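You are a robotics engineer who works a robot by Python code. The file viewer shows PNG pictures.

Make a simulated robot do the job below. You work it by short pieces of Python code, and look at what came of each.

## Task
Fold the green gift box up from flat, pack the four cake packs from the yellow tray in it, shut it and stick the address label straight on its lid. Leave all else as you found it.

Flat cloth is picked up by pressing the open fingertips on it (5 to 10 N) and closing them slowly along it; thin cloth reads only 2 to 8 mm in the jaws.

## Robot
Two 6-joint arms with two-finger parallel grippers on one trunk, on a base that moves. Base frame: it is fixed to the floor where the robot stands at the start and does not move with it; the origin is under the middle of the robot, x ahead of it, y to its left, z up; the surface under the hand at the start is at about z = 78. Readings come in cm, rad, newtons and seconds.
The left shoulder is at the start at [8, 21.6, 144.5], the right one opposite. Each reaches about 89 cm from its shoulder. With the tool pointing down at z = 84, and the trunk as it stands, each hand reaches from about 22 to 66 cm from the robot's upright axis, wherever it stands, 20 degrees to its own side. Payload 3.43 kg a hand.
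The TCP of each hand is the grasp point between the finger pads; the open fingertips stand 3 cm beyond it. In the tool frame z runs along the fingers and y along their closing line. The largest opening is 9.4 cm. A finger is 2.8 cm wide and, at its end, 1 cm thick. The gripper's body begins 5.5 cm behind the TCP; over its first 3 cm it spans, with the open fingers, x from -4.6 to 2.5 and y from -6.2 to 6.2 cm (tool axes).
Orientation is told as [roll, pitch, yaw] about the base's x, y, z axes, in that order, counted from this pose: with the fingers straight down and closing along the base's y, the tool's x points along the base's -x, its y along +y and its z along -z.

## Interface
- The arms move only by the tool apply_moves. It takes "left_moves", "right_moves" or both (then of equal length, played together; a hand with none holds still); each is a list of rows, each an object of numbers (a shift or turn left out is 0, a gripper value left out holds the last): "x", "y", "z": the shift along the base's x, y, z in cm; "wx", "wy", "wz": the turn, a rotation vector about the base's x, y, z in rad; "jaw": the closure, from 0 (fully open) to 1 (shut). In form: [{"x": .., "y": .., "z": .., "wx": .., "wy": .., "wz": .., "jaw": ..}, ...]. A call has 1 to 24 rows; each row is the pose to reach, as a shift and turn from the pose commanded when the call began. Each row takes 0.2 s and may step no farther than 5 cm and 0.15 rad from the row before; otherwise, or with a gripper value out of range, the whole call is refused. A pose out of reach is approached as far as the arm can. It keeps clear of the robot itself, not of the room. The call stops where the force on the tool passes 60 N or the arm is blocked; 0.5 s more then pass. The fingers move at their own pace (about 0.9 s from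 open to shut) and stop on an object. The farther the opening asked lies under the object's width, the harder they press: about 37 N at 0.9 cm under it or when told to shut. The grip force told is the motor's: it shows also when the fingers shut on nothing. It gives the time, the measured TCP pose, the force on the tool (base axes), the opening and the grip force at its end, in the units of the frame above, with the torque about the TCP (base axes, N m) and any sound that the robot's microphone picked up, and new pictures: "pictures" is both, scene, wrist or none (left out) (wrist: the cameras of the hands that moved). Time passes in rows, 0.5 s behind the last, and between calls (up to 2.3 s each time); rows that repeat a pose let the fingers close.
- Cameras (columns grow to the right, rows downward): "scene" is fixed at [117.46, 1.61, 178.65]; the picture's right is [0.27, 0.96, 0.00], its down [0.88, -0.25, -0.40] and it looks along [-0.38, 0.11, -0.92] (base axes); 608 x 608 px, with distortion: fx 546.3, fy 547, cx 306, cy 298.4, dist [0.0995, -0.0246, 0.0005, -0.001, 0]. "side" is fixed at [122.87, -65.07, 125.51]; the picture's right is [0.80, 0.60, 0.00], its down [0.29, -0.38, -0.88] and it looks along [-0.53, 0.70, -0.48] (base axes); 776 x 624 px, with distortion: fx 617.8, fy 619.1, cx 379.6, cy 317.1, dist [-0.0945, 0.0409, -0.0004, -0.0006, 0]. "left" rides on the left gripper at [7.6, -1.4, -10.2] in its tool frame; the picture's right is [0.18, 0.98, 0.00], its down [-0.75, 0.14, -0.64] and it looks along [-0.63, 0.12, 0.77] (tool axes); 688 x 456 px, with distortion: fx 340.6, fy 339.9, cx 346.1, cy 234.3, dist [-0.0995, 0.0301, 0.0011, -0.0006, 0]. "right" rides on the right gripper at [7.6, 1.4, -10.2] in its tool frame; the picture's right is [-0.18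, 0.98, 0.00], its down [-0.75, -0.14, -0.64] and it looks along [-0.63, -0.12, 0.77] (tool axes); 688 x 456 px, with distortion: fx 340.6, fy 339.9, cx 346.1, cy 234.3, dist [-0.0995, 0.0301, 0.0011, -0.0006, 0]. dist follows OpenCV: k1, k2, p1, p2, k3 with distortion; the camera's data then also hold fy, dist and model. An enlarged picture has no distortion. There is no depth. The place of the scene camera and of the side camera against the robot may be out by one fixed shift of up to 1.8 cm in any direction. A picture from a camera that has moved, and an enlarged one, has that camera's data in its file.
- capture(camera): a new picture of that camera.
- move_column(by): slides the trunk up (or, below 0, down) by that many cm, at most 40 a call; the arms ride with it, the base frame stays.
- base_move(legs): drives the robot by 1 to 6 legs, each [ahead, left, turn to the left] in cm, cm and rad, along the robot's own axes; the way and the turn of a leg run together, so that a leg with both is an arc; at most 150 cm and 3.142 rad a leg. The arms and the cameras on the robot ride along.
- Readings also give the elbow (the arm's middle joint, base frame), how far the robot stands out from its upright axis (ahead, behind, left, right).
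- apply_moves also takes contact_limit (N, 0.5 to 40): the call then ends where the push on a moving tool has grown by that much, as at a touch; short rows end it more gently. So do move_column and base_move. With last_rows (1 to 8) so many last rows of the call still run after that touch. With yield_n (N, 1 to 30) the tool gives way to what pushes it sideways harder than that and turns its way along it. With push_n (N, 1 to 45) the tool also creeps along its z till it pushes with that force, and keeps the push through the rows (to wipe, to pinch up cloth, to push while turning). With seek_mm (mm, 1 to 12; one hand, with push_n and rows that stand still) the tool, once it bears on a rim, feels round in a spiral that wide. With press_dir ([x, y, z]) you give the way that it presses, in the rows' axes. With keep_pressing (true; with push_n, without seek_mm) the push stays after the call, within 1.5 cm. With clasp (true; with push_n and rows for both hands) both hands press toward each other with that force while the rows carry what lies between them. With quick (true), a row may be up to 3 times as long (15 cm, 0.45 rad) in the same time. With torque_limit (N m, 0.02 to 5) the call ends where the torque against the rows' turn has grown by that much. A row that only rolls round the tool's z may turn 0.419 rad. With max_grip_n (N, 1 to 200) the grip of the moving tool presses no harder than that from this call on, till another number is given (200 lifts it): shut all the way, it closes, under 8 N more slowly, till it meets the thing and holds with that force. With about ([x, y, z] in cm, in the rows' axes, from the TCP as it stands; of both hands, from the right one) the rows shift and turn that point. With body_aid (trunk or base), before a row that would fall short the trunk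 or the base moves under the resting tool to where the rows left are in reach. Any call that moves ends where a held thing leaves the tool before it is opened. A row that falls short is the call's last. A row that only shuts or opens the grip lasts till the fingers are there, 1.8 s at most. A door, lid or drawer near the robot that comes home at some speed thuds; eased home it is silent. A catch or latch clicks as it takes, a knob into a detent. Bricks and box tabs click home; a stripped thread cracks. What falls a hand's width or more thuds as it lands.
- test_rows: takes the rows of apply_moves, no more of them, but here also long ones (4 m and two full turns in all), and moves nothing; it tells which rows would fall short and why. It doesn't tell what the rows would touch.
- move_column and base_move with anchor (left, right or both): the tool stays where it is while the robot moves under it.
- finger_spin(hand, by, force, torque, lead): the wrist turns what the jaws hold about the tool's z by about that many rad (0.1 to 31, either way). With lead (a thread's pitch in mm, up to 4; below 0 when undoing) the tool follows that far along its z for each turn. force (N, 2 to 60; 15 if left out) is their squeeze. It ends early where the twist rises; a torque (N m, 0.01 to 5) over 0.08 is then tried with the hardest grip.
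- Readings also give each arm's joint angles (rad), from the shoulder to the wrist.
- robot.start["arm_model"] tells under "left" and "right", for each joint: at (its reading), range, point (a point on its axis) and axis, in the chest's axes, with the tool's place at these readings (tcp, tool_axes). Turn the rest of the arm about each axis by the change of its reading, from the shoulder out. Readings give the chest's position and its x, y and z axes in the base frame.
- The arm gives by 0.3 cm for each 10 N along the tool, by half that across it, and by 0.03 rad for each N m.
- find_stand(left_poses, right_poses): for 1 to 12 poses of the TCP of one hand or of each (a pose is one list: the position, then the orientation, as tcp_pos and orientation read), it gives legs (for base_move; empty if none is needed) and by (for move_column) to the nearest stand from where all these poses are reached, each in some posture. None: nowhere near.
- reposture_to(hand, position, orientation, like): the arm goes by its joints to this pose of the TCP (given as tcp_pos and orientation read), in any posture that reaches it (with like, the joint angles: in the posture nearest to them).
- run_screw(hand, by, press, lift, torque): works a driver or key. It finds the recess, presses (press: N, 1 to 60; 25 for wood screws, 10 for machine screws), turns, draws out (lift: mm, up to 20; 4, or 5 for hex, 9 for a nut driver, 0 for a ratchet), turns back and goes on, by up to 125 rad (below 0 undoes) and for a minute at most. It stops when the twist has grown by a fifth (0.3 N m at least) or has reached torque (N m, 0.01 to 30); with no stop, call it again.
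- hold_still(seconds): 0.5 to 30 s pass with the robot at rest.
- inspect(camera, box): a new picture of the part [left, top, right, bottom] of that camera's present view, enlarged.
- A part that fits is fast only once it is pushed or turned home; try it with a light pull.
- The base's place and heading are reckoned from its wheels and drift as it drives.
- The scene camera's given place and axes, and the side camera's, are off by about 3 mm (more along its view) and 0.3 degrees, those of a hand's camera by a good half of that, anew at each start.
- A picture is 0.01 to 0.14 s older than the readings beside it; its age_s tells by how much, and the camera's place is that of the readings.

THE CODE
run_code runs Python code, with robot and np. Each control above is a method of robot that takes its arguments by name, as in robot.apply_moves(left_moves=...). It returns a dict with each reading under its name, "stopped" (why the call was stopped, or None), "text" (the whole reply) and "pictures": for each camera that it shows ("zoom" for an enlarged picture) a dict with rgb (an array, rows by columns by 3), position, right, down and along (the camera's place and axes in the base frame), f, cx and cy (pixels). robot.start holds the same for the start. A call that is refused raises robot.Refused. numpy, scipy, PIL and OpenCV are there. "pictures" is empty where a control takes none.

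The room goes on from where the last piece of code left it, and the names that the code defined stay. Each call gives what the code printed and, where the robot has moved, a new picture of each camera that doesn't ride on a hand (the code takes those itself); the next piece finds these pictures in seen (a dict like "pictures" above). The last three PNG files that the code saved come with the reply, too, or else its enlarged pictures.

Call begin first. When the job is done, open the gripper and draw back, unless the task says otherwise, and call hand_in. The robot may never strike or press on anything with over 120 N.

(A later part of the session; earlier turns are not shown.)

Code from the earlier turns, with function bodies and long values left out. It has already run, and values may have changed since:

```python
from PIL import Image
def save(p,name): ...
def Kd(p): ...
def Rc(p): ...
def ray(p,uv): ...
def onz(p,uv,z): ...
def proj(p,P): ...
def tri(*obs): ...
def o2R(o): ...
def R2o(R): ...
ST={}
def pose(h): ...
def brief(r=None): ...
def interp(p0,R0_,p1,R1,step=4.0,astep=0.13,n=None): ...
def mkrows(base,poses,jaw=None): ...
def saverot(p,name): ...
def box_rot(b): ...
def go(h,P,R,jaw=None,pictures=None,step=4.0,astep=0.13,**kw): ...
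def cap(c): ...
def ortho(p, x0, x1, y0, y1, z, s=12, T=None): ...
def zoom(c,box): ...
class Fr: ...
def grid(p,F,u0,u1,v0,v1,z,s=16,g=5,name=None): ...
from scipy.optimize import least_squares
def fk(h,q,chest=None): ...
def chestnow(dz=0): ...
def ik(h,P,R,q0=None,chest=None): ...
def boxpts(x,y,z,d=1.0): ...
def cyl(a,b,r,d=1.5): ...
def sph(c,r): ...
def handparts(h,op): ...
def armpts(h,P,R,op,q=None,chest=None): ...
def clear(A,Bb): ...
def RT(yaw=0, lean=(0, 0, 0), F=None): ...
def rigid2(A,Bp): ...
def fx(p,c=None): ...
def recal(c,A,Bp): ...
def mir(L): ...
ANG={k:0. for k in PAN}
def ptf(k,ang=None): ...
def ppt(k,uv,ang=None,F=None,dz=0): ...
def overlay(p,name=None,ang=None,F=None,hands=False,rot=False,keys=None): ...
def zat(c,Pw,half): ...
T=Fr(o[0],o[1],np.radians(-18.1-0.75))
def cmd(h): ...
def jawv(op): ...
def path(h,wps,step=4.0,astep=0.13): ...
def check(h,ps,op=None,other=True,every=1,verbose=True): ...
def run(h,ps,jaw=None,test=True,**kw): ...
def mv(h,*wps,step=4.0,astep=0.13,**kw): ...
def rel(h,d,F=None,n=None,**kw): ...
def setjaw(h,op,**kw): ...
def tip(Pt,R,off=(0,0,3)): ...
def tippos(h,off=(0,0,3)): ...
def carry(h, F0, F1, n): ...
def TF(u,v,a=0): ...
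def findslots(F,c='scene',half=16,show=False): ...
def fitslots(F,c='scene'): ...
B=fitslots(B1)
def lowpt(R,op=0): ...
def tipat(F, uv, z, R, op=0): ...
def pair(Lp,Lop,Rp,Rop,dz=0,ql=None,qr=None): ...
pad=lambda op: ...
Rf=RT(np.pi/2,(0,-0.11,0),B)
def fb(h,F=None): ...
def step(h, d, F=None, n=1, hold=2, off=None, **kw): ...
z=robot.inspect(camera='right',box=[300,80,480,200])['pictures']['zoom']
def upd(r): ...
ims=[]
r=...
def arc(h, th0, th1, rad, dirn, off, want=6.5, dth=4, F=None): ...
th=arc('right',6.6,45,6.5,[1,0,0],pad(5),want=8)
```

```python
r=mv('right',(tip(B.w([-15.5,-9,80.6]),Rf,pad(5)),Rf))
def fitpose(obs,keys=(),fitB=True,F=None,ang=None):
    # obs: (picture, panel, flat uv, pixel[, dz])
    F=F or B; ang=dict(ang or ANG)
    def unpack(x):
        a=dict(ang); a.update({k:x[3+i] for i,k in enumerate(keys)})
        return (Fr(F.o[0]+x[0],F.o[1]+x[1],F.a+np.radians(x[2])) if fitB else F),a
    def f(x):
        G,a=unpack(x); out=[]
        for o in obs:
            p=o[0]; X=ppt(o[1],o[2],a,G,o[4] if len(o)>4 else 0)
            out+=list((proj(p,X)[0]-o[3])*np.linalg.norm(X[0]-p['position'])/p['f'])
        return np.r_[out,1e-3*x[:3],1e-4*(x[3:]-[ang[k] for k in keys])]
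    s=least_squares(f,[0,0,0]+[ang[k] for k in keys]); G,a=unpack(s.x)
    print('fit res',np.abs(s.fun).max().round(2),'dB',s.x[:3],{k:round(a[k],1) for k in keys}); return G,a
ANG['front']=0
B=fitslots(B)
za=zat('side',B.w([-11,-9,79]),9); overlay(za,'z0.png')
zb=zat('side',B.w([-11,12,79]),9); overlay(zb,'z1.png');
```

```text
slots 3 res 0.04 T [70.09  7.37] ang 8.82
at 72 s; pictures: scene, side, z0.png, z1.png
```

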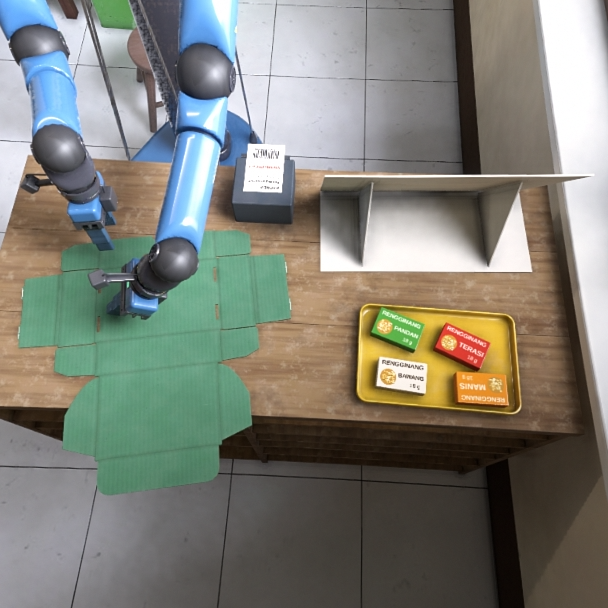

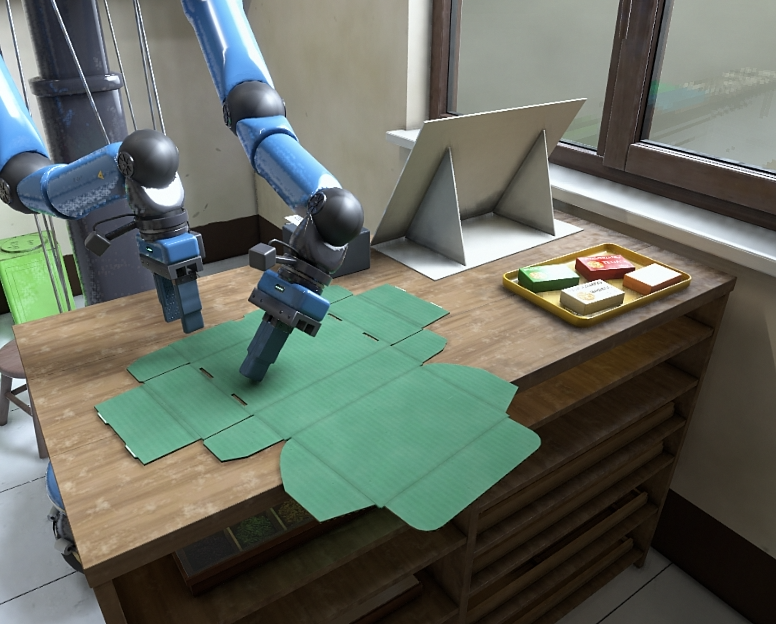

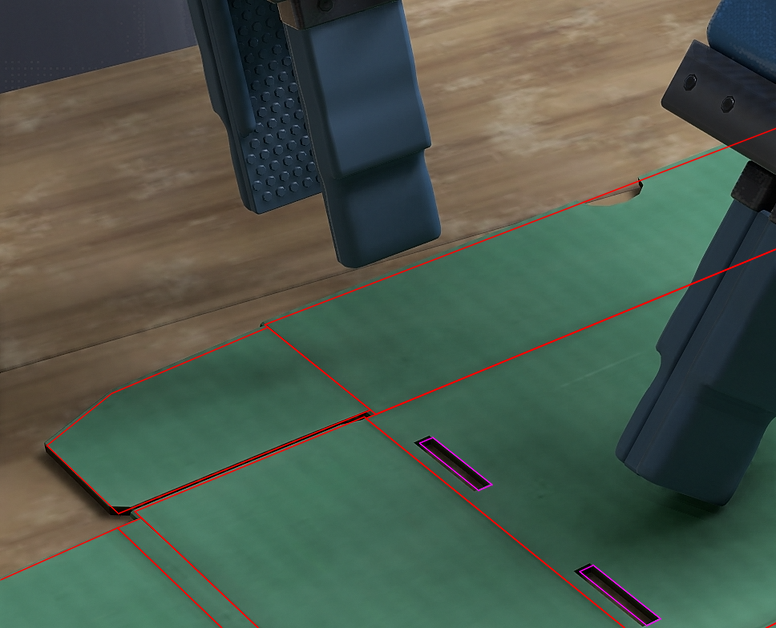

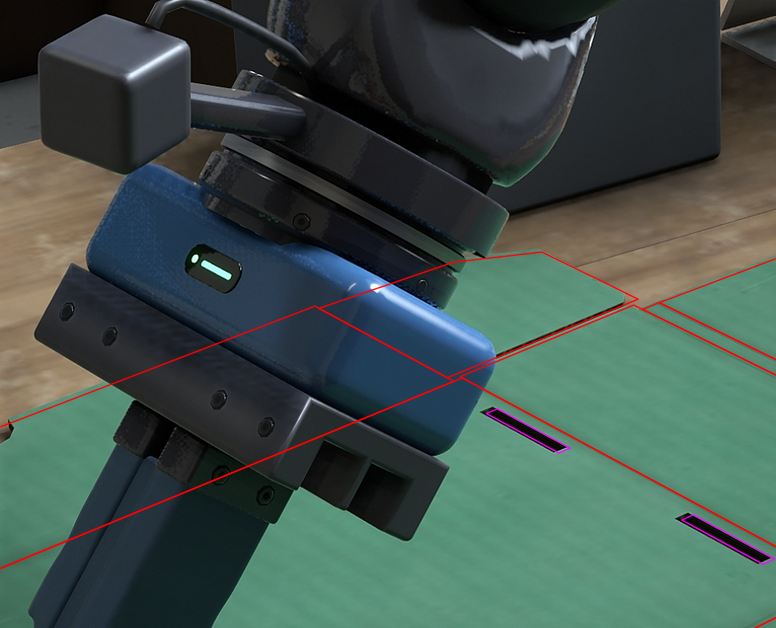

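```python
r=upd(robot.apply_moves(left_moves=[{}]*6,push_n=25,press_dir=[0,0,-1],keep_pressing=True)); print(fb('left'))
Rf=RT(np.pi/2,(0,-0.07,0),B); OP=7
r=mv('right',(tip(B.w([-14.9,-8.7,80]),Rf,pad(OP)),Rf),jaw=jawv(OP))
r=mv('right',(tip(B.w([-14.9,-8.7,78.5]),Rf,pad(OP)),Rf))
r=rel('right',[0,0,-0.8],n=6,contact_limit=3); print(B.l(tippos('right',pad(OP))))
r=rel('right',[1.2,0,0.0],F=B,n=8,contact_limit=4); print(r['stopped'],B.l(tippos('right',pad(OP))),fb('right'))
for i in range(6):
    r=step('right',[0.1,0,-0.02 if fb('right')[2]<0.5 else 0],off=pad(OP))
    if -fb('right')[0]>10: break
th=arc('right',0,24,6.5,[1,0,0],pad(OP),want=13)
ANG['front']=th
overlay(zat('side',B.w([-8,-6,80]),14),'z1.png',hands=True); saverot(cap('right'),'r.png')
```

```text
[-0.38  0.35 23.67]
[-15.01  -8.6   78.02]
stopped in row 3 (right hand): the force on the tool changed by as much as was asked; the commanded pose now lies on the row's line, as far along as the tool got [-14.78  -8.55  78.12] [ 0.81 -0.57  0.3 ]
step [-14.77  -8.56  78.11] F [ 0.27 -0.05  1.73]  
step [-14.77  -8.56  78.12] F [-2.97 -0.38  4.09]  
step [-14.62  -8.66  78.09] F [-0.88  0.19  0.9 ]  
step [-14.5   -8.73  78.08] F [-1.15 -0.08  1.43]  
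step [-14.5   -8.73  78.09] F [-2.15  0.13  3.75]  
step [-14.32  -8.64  78.05] F [-1.6   0.72  1.87]  
th 0 radial 1.6 tang -1.9 step [-14.12  -8.76  78.38] F [-0.2  -0.03 -0.09]  
th 4 radial 0.2 tang 0.1 lost
at 84 s; pictures: scene, side, z1.png, r.png
```

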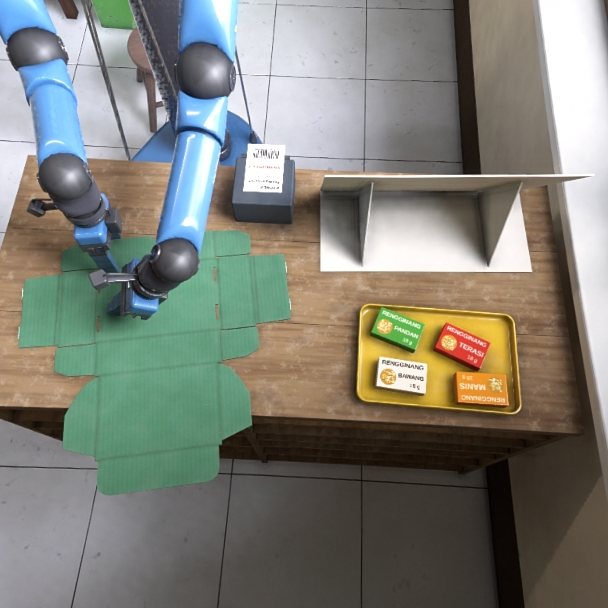

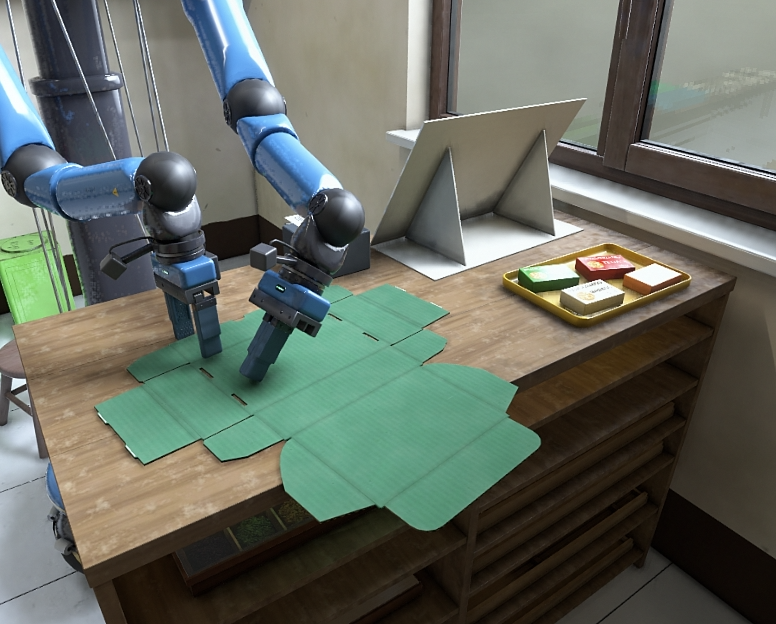

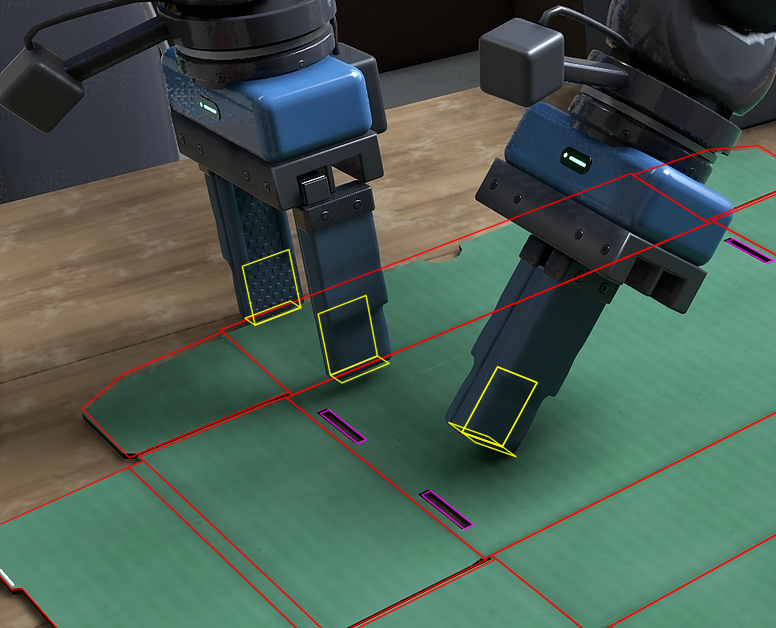

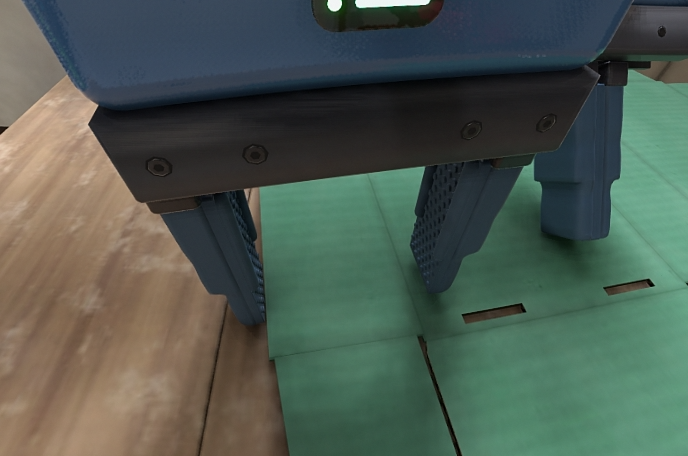

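```python
def bite(h,dirn,off,want=11,maxd=1.3,F=None):
    dirn=np.array(dirn,float); gone=0
    while gone<maxd:
        f=fb(h,F); push=-(f@dirn)-0.7*max(f[2],0)
        if push>want: return True
        dz=-0.04 if (f[2]<0.4 and push<2) else (0.03 if f[2]>2.5 else 0)
        step(h,dirn*0.1+[0,0,dz],F=F,off=off); gone+=0.1
    return False
r=mv('right',(tip(B.w([-14.5,-8.7,78.5]),Rf,pad(OP)),Rf))
r=rel('right',[0,0,-0.8],n=6,contact_limit=3); print(B.l(tippos('right',pad(OP))))
if bite('right',[1,0,0],pad(OP),10):
    th=arc('right',0,24,6.5,[1,0,0],pad(OP),want=13)
    ANG['front']=th
overlay(zat('side',B.w([-8,-6,80]),14),'z1.png',hands=True); saverot(cap('right'),'r.png')
```

```text
[-14.44  -8.54  78.18]
step [-14.4   -8.54  78.18] F [-1.58 -0.04  1.55]  
step [-14.35  -8.73  78.14] F [ 0.07 -0.05 -0.05]  
step [-14.26  -8.62  78.06] F [-0.41  0.47  0.49]  
step [-14.11  -8.64  78.06] F [-0.17 -0.04  0.1 ]  
step [-14.08  -8.63  78.06] F [-1.68 -0.02  0.77]  
step [-14.07  -8.63  78.06] F [-2.83  0.11  1.21]  
step [-14.    -8.52  78.13] F [-4.34  0.51  1.87]  
step [-13.99  -8.53  78.14] F [-6.63  0.51  1.92]  
step [-14.03  -8.54  78.13] F [-9.19  0.79  2.17]  
step [-14.03  -8.54  78.13] F [-9.51  1.29  3.  ]  
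step [-14.01  -8.54  78.13] F [-11.41   0.79   2.22]  
step [-13.97  -8.63  78.11] F [-15.25  -0.14   2.91]  
th 0 radial 15.2 tang -2.9 step [-13.84  -8.58  78.4 ] F [-12.28  -1.3   -0.37]  
th 4 radial 12.2 tang 1.2 step [-13.75  -8.58  78.84] F [-11.31   0.64  -0.69]  
th 8 radial 11.1 tang 2.3 step [-13.6   -8.61  79.35] F [-12.96  -0.35  -0.54]  
th 12 radial 12.6 tang 3.2 step [-13.51  -8.7   79.77] F [-12.72  -0.39  -0.26]  
th 16 radial 12.2 tang 3.8 step [-13.44  -8.64  80.08] F [-14.64  -0.52  -0.03]  
th 20 radial 13.8 tang 5.0 step [-13.13  -8.62  80.56] F [-14.95  -0.25   1.42]
at 100 s; pictures: scene, side, z1.png, r.png
```

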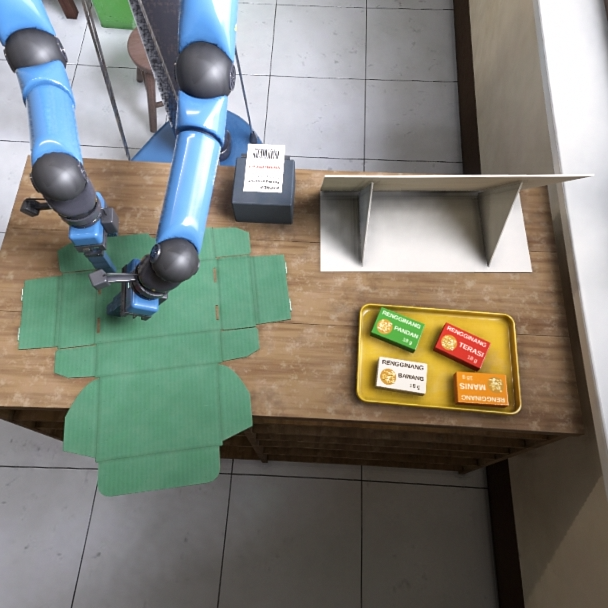

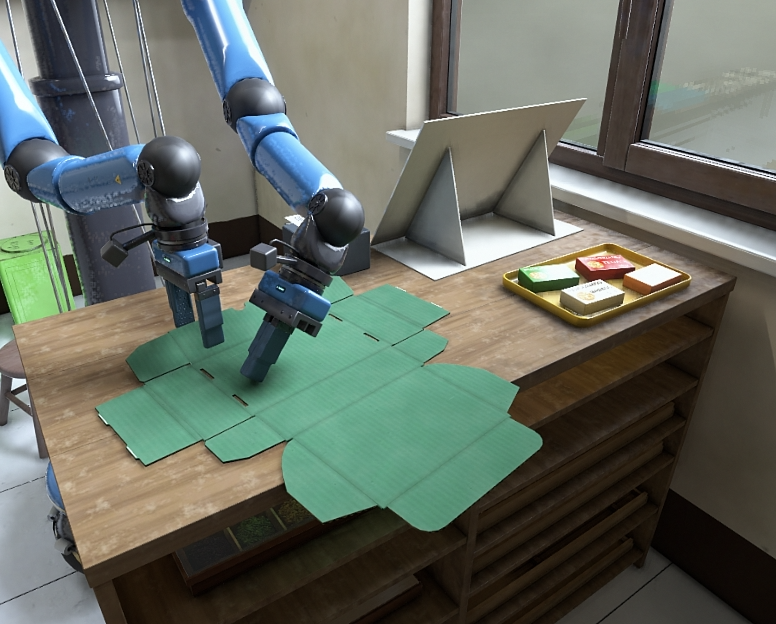

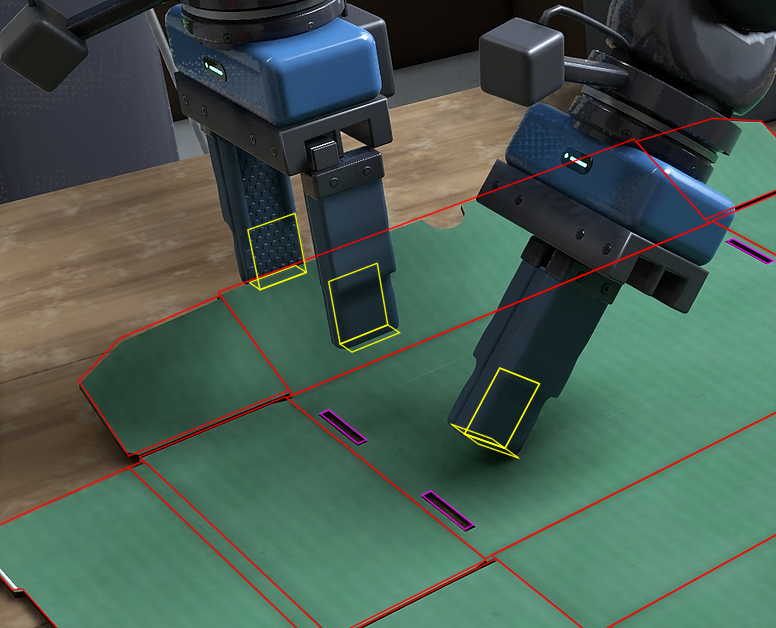

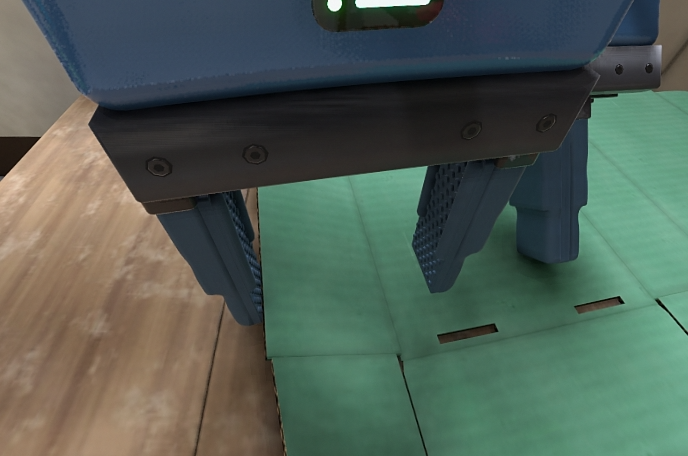

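```python
P,R=pose('right')
w,cl=check('right',[(P,R),(P+B.R@np.array([2.5,0,2.8]),R)])
if cl[0]>1.5:
    th=arc('right',24,56,6.5,[1,0,0],pad(OP),want=12)
    ANG['front']=th
overlay(zat('side',B.w([-8,-6,80]),14),'z1.png',hands=True); saverot(cap('right'),'r.png')
```

```text
right ik err 0.0 clear (2.8, 'fingers', 'body', 1) q [-0.37  0.56  0.    1.3  -0.01 -1.83 -1.35]
th 24 radial 14.2 tang 4.8 step [-12.87  -8.65  80.83] F [-14.57  -0.73   2.  ]  
th 28 radial 13.8 tang 5.1 step [-12.81  -8.62  81.34] F [-13.05  -0.57   2.81]  
th 32 radial 12.6 tang 4.5 step [-12.45  -8.64  81.94] F [-13.7   -2.38   4.23]  
th 36 radial 13.6 tang 4.6 step [-12.16  -8.62  82.45] F [-13.13  -0.78   5.6 ]  
th 40 radial 13.7 tang 4.1 step [-11.86  -8.6   82.66] F [-10.91  -2.59   4.42]  
th 44 radial 10.9 tang 4.4 step [-11.42  -8.56  82.97] F [-9.83 -2.08  5.19]  
th 48 radial 10.4 tang 3.8 step [-10.85  -8.61  83.28] F [-8.84 -0.96  4.72]  
th 52 radial 9.2 tang 4.1 step [-10.37  -8.52  83.43] F [-6.8  -0.71  3.69]
at 107 s; pictures: scene, side, z1.png, r.png
```

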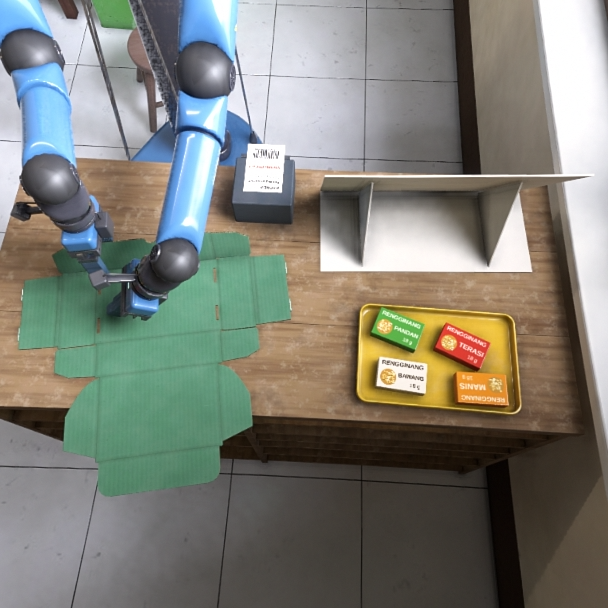

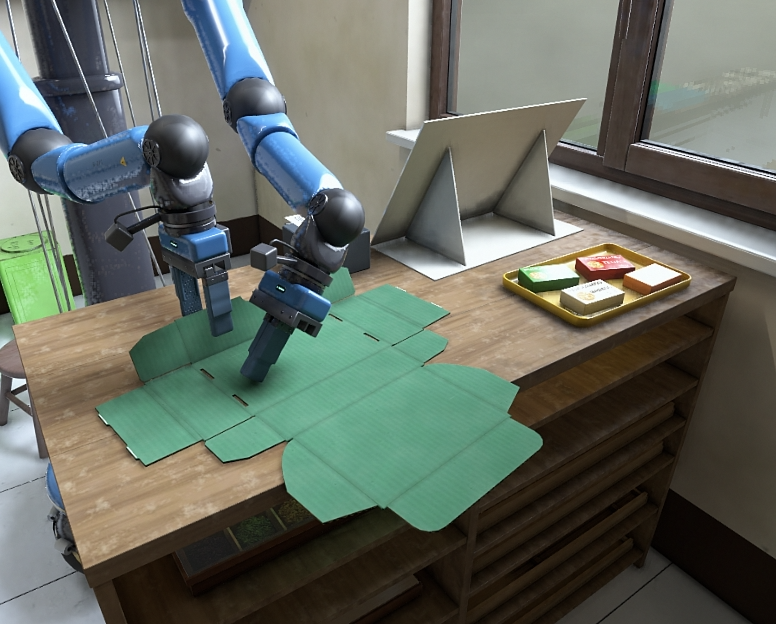

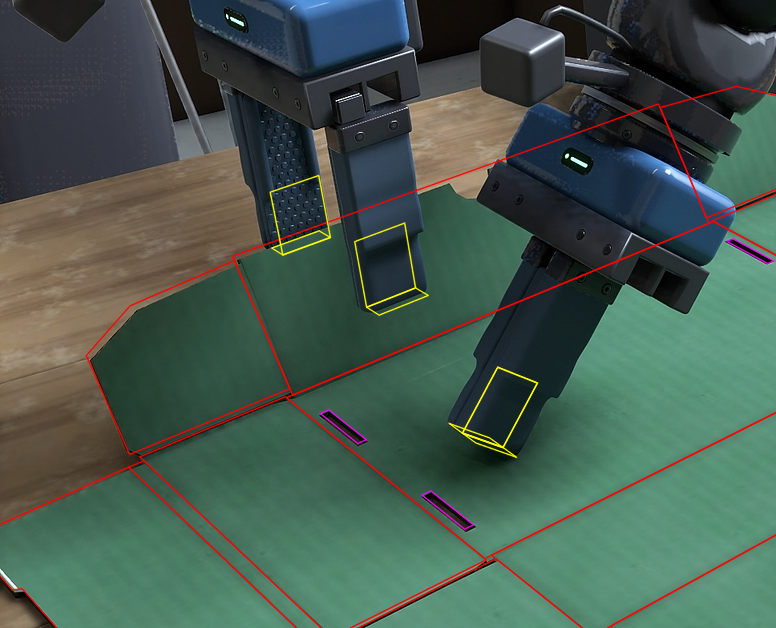

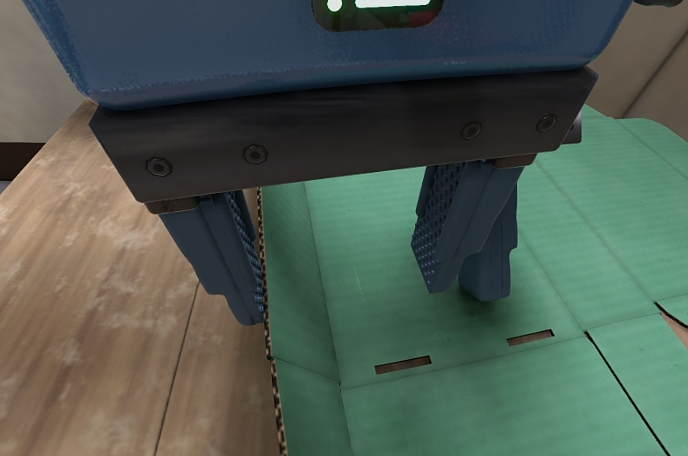

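```python
r=step('right',[-0.8,0,-0.7],n=3,off=pad(OP))
r=step('right',[-0.8,0,-0.9],n=3,off=pad(OP))
r=step('right',[-0.8,0,-0.9],n=3,off=pad(OP))
r=step('right',[-1.2,0,-0.9],n=3,off=pad(OP))
r=step('right',[-1.0,0,0],n=3,off=pad(OP))
B=fitslots(B)
ANG['front']=35
za=zat('side',B.w([-8,-6,80]),14); overlay(za,'z1.png',hands=True); saverot(cap('right'),'r.png')
```

```text
step [-11.09  -8.55  82.73] F [-4.13  0.26  1.22]  
step [-11.84  -8.6   81.9 ] F [-3.65 -0.05  1.76]  
step [-12.71  -8.58  80.81] F [-0.66  0.08  0.23]  
step [-13.69  -8.64  79.98] F [-0.07 -0.09  0.79]  
step [-14.78  -8.44  79.94] F [-0.41 -0.12  0.52]  
slots 3 res 0.03 T [70.27  7.4 ] ang 9.01
at 113 s; pictures: scene, side, z1.png, r.png
```

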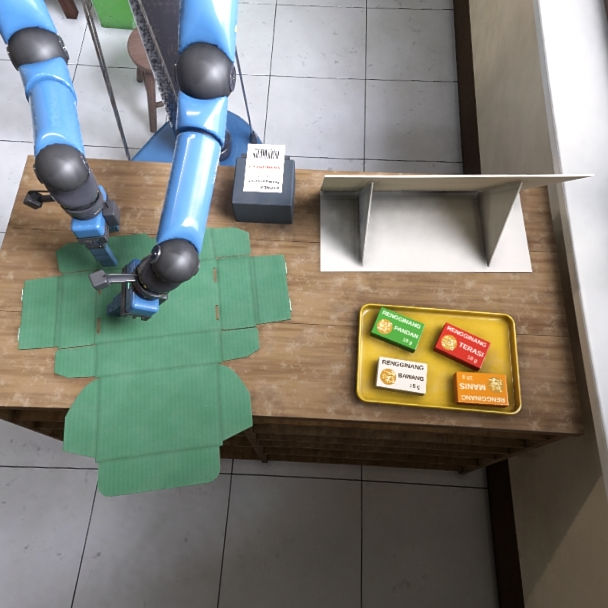

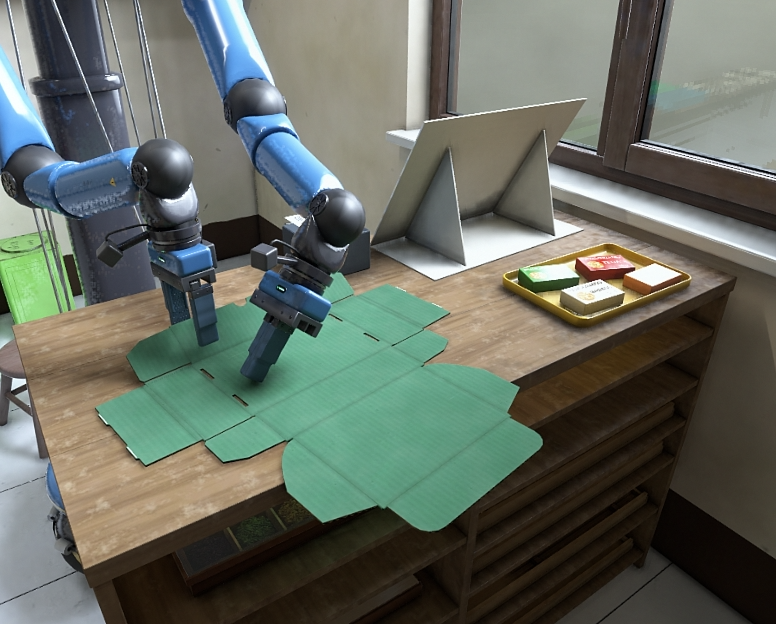

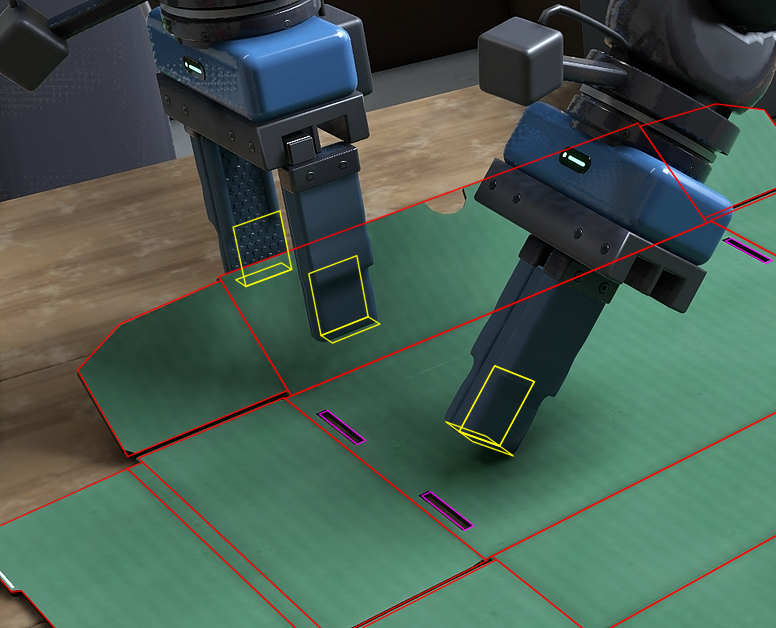

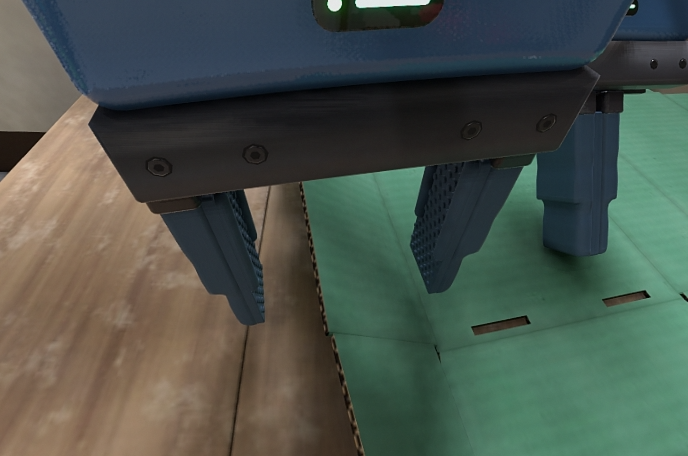

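```python
OP=4; Rf=RT(np.pi/2,(0,-0.2,0),B)
r=mv('right',(tip(B.w([-14.6,-8.7,80.6]),Rf,pad(OP)),Rf))  # jaws still wide here
r=mv('right',(tip(B.w([-14.2,-8.7,80.6]),Rf,pad(OP)),Rf),jaw=jawv(OP))
ps=path('right',[(tip(B.w([u,-8.7,z]),Rf,pad(OP)),Rf) for u,z in[(-13,80.6),(-12,81.6),(-10.5,82.3),(-8.7,82.5)]],step=0.5)
w,cl=check('right',ps,every=3)
if cl[0]>1.5:
    r=run('right',ps+[ps[-1]]*2); print(B.l(tippos('right',pad(OP))),fb('right'))
    ANG['front']=80
    overlay(zat('side',B.w([-8,-6,80]),14),'z0.png',hands=True)
    r=mv('right',(tip(B.w([-13.0,-8.7,82]),Rf,pad(OP)),Rf),step=0.8)
    ANG['front']=57
    overlay(zat('side',B.w([-8,-6,80]),14),'z1.png',hands=True)
```

```text
right ik err 0.0 clear (2.9, 'fingers', 'body', 13) q [-0.38  0.46  0.    1.44 -0.04 -1.71 -1.35]
[-8.58 -8.52 82.59] [-4.21  0.59  0.76]
at 119 s; pictures: scene, side, z0.png, z1.png
```

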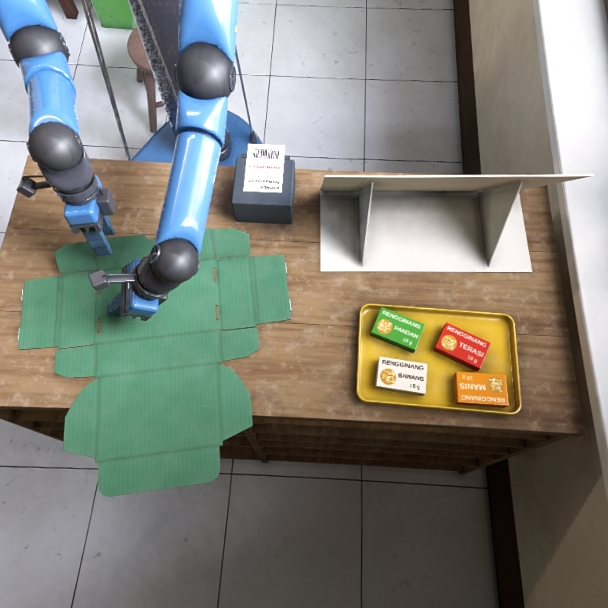

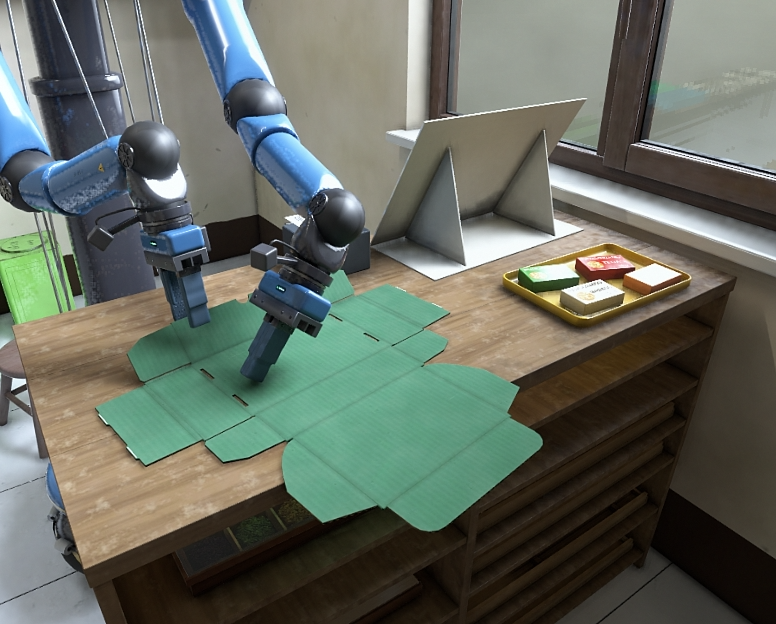

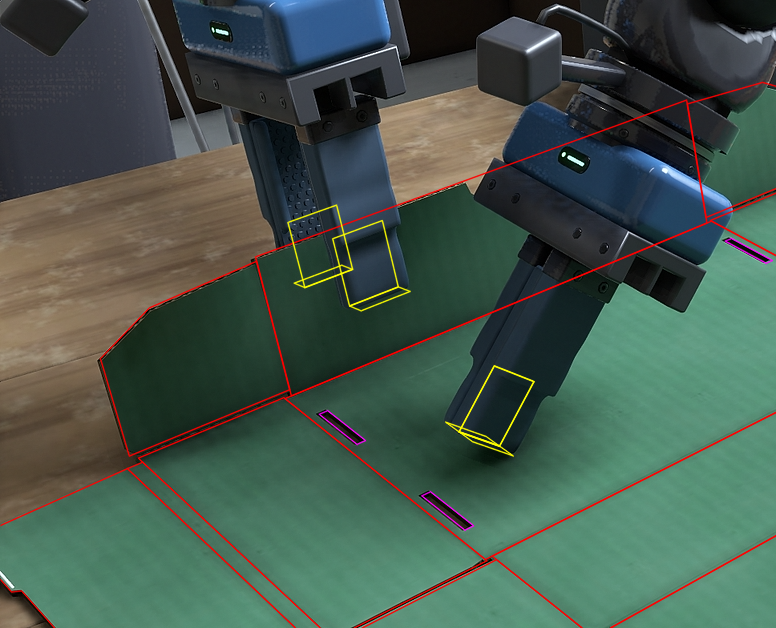

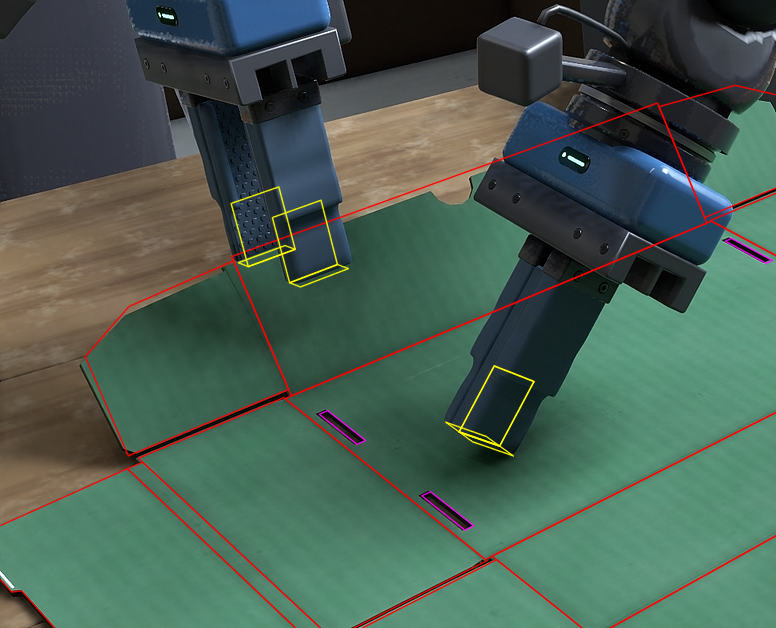

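```python
def greenmask(p):
    a=np.asarray(p['rgb']).astype(float); return ((a[...,1]>a[...,0]*1.18)&(a[...,1]>a[...,2]*1.05)).astype(np.float32)
def angfit(key,obs,lo,hi):
    best=[]
    for a in np.arange(lo,hi,0.25):
        A=dict(ANG); A[key]=a
        best.append((sum(np.sum((proj(p,ppt(k,uv,A))[0]-px)**2) for p,k,uv,px in obs),a))
    e,a=min(best); return a,np.sqrt(e/len(obs))
print('prev',angfit('front',[(za,'feR',(-12.4,-18.7),(78,372)),(za,'front',(-14.2,-11.5),(220,277))],0,90))
zc=zat('side',B.w([-8,-6,80]),14)
print('now',angfit('front',[(zc,'feR',(-12.4,-18.7),(80,364)),(zc,'front',(-14.2,-11.5),(224,266))],0,90))
r=upd(robot.hold_still(seconds=8))
ANG['front']=45
overlay(zat('side',B.w([-8,-6,80]),14),'z1.png',hands=True); overlay(zat('scene',B.w([-8,10,80]),10),'z0.png',hands=True); saverot(cap('right'),'r.png')
```

```text
prev (np.float64(34.0), np.float64(1.9024603681059822))
now (np.float64(43.75), np.float64(1.727327187395531))
at 127 s; pictures: scene, side, z1.png, z0.png, r.png
```

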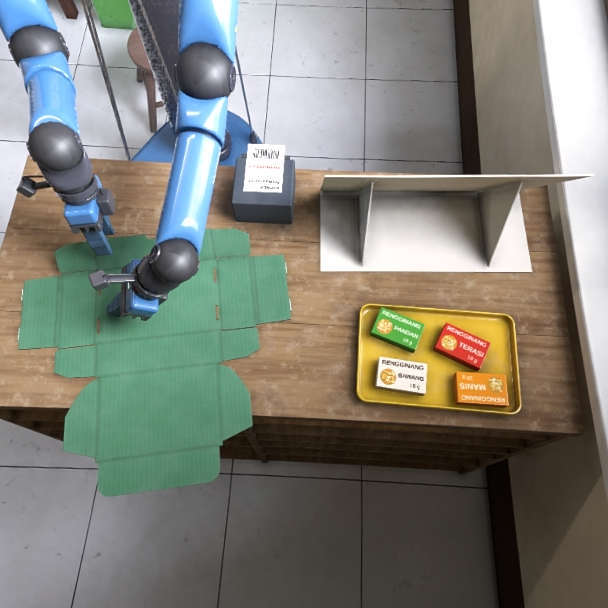

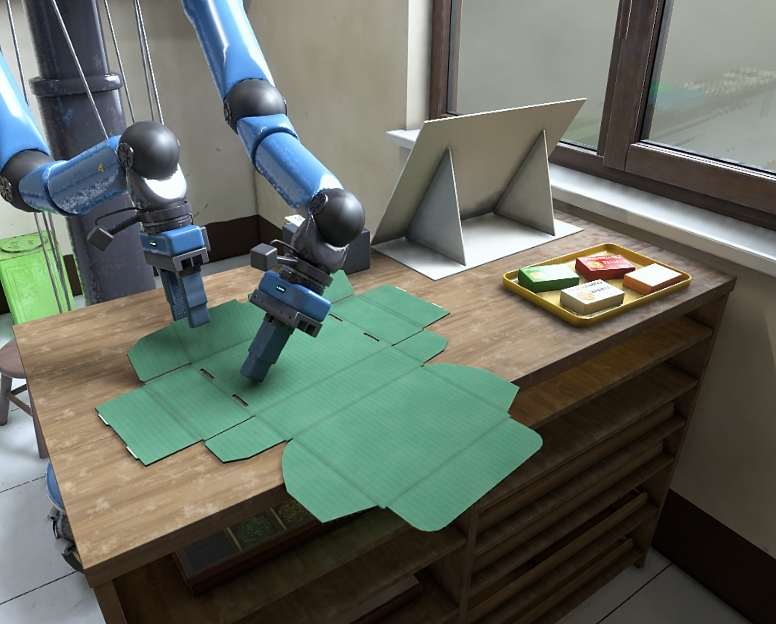

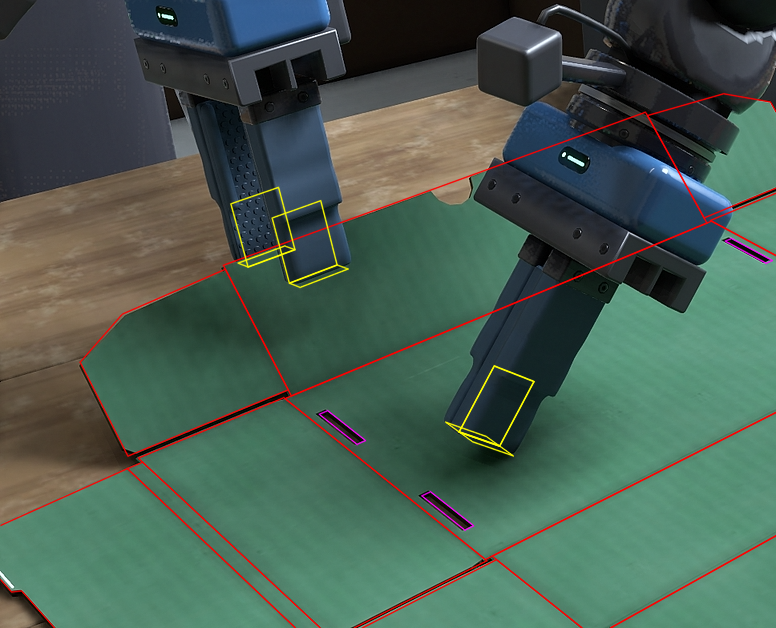

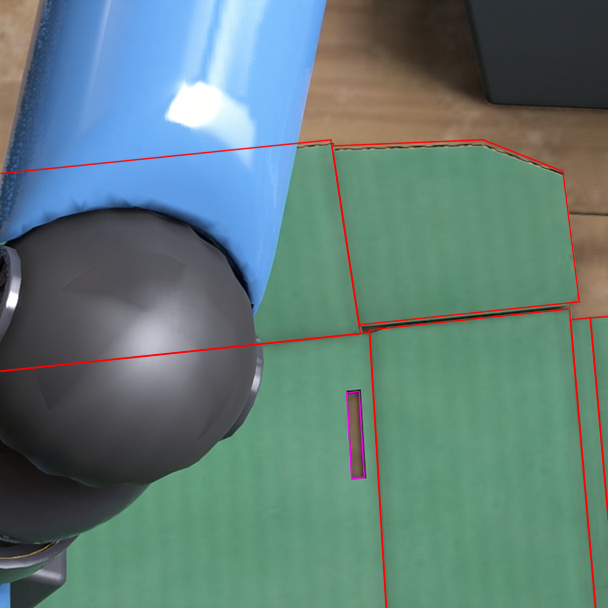

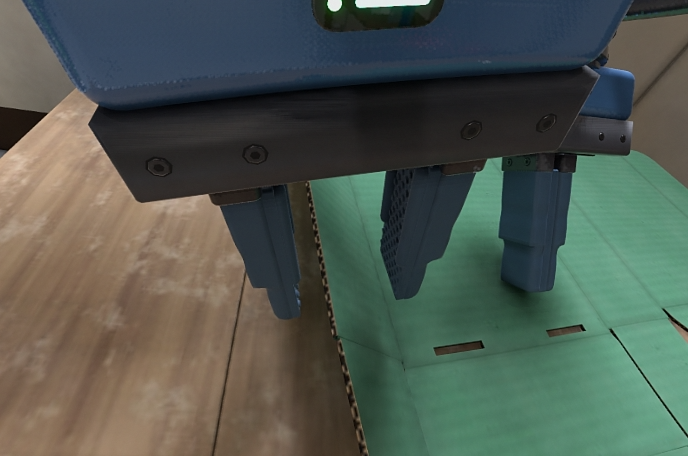

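```python
ps=path('right',[(tip(B.w([u,-8.7,z]),Rf,pad(OP)),Rf) for u,z in[(-12,81.9),(-10.5,82.3),(-8.7,82.5)]],step=0.5)
r=run('right',ps+[ps[-1]]*2); print(B.l(tippos('right',pad(OP))),fb('right'))
for s in(1,2,4,8,12):
    r=upd(robot.hold_still(seconds=s)); print(s,fb('right'))
r=mv('right',(tip(B.w([-13.0,-8.7,82]),Rf,pad(OP)),Rf),step=0.8)
overlay(zat('side',B.w([-8,-6,80]),14),'z1.png',hands=True);
```

```text
[-8.81 -8.39 82.7 ] [-3.35  0.14  0.63]
1 [-3.5   0.32  0.49]
2 [-3.23  0.43  0.62]
4 [-2.88  0.37  0.63]
8 [-2.7   0.29  0.65]
12 [-2.73  0.23  0.56]
at 159 s; pictures: scene, side, z1.png
```

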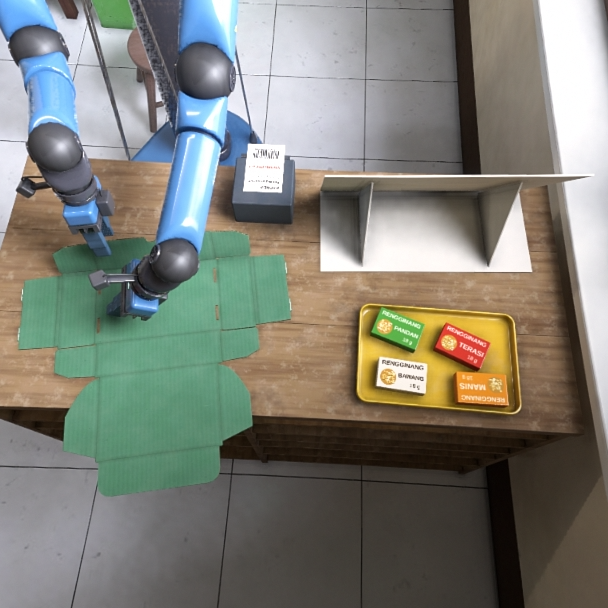

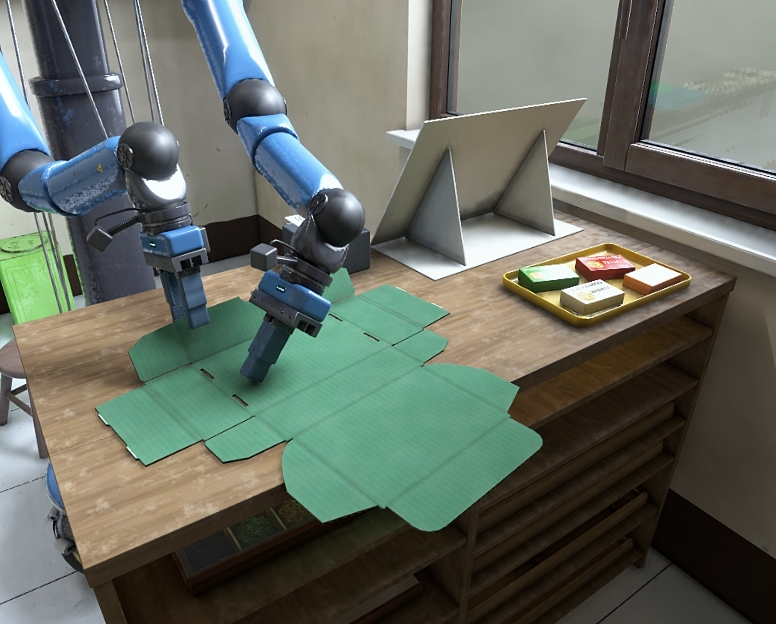

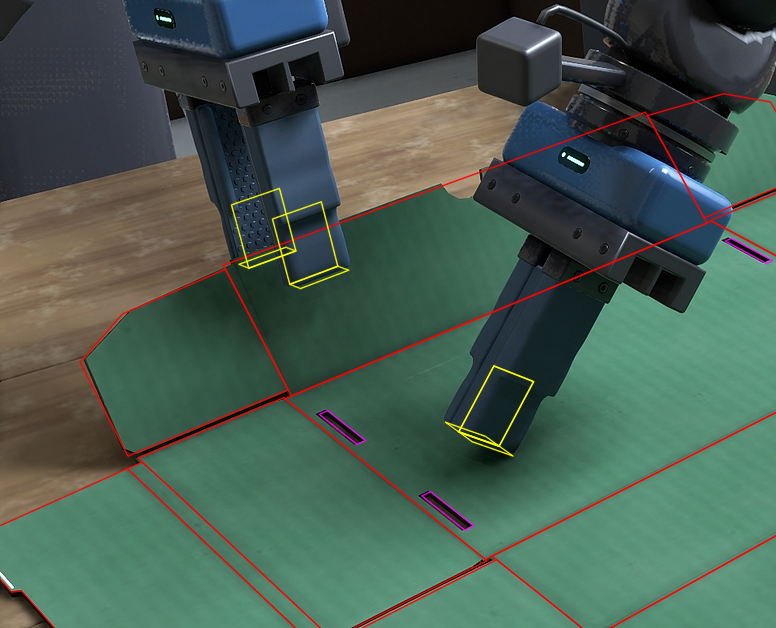

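```python
ANG['front']=52
r=rel('left',[0,0,4]); 
r=mv('left',(T.w([66,18,96]),RT(np.pi/2,(-0.4,-0.2,0))))
def wallgrip(th,v,F=None,dist=6.3,yaw=np.pi/2):
    # TCP on the mid plane of the front wall, tool along the wall
    F=F or B; t=np.radians(th); d=np.array([-np.cos(t),0,np.sin(t)]); n=np.array([-np.sin(t),0,-np.cos(t)])
    return F.w(np.array([-7.7,v,78.3])+d*dist+n*0.15),RT(yaw,(0,t-np.pi/2,0),F)
P,R=wallgrip(56,-4)
ps=path('right',[(pose('right')[0]+[0,0,3],None),(P-R[:,2]*4,R),(P,R)],step=2)
check('right',ps,op=3)
r=run('right',ps,jaw=jawv(3)); brief(r)
overlay(zat('side',B.w([-8,-6,80]),14),'z1.png',hands=True); saverot(cap('right'),'r.png')
```

```text
right ik err 0.0 clear (12.6, 'body', 'fingers', 7) q [-0.56  0.17  0.    1.7  -0.23 -1.32 -1.17]
t=163.8 stop=None
 left: p=[68.82, -3.82, 96.22] o=[-0.213, 0.397, 1.201] F=[-0.1, -0.3, 0.1] M=[0.01, -0.03, 0.01] open=0.0 g=28.5
 right: p=[57.42, -17.09, 83.48] o=[-0.59, 0.0, 1.394] F=[0.0, -0.1, -0.2] M=[0.0, 0.01, -0.02] open=3.01 g=0.0
 # right joints allow a turn about the tool's z of: [4.014, -1.745]
at 164 s; pictures: scene, side, z1.png, r.png
```

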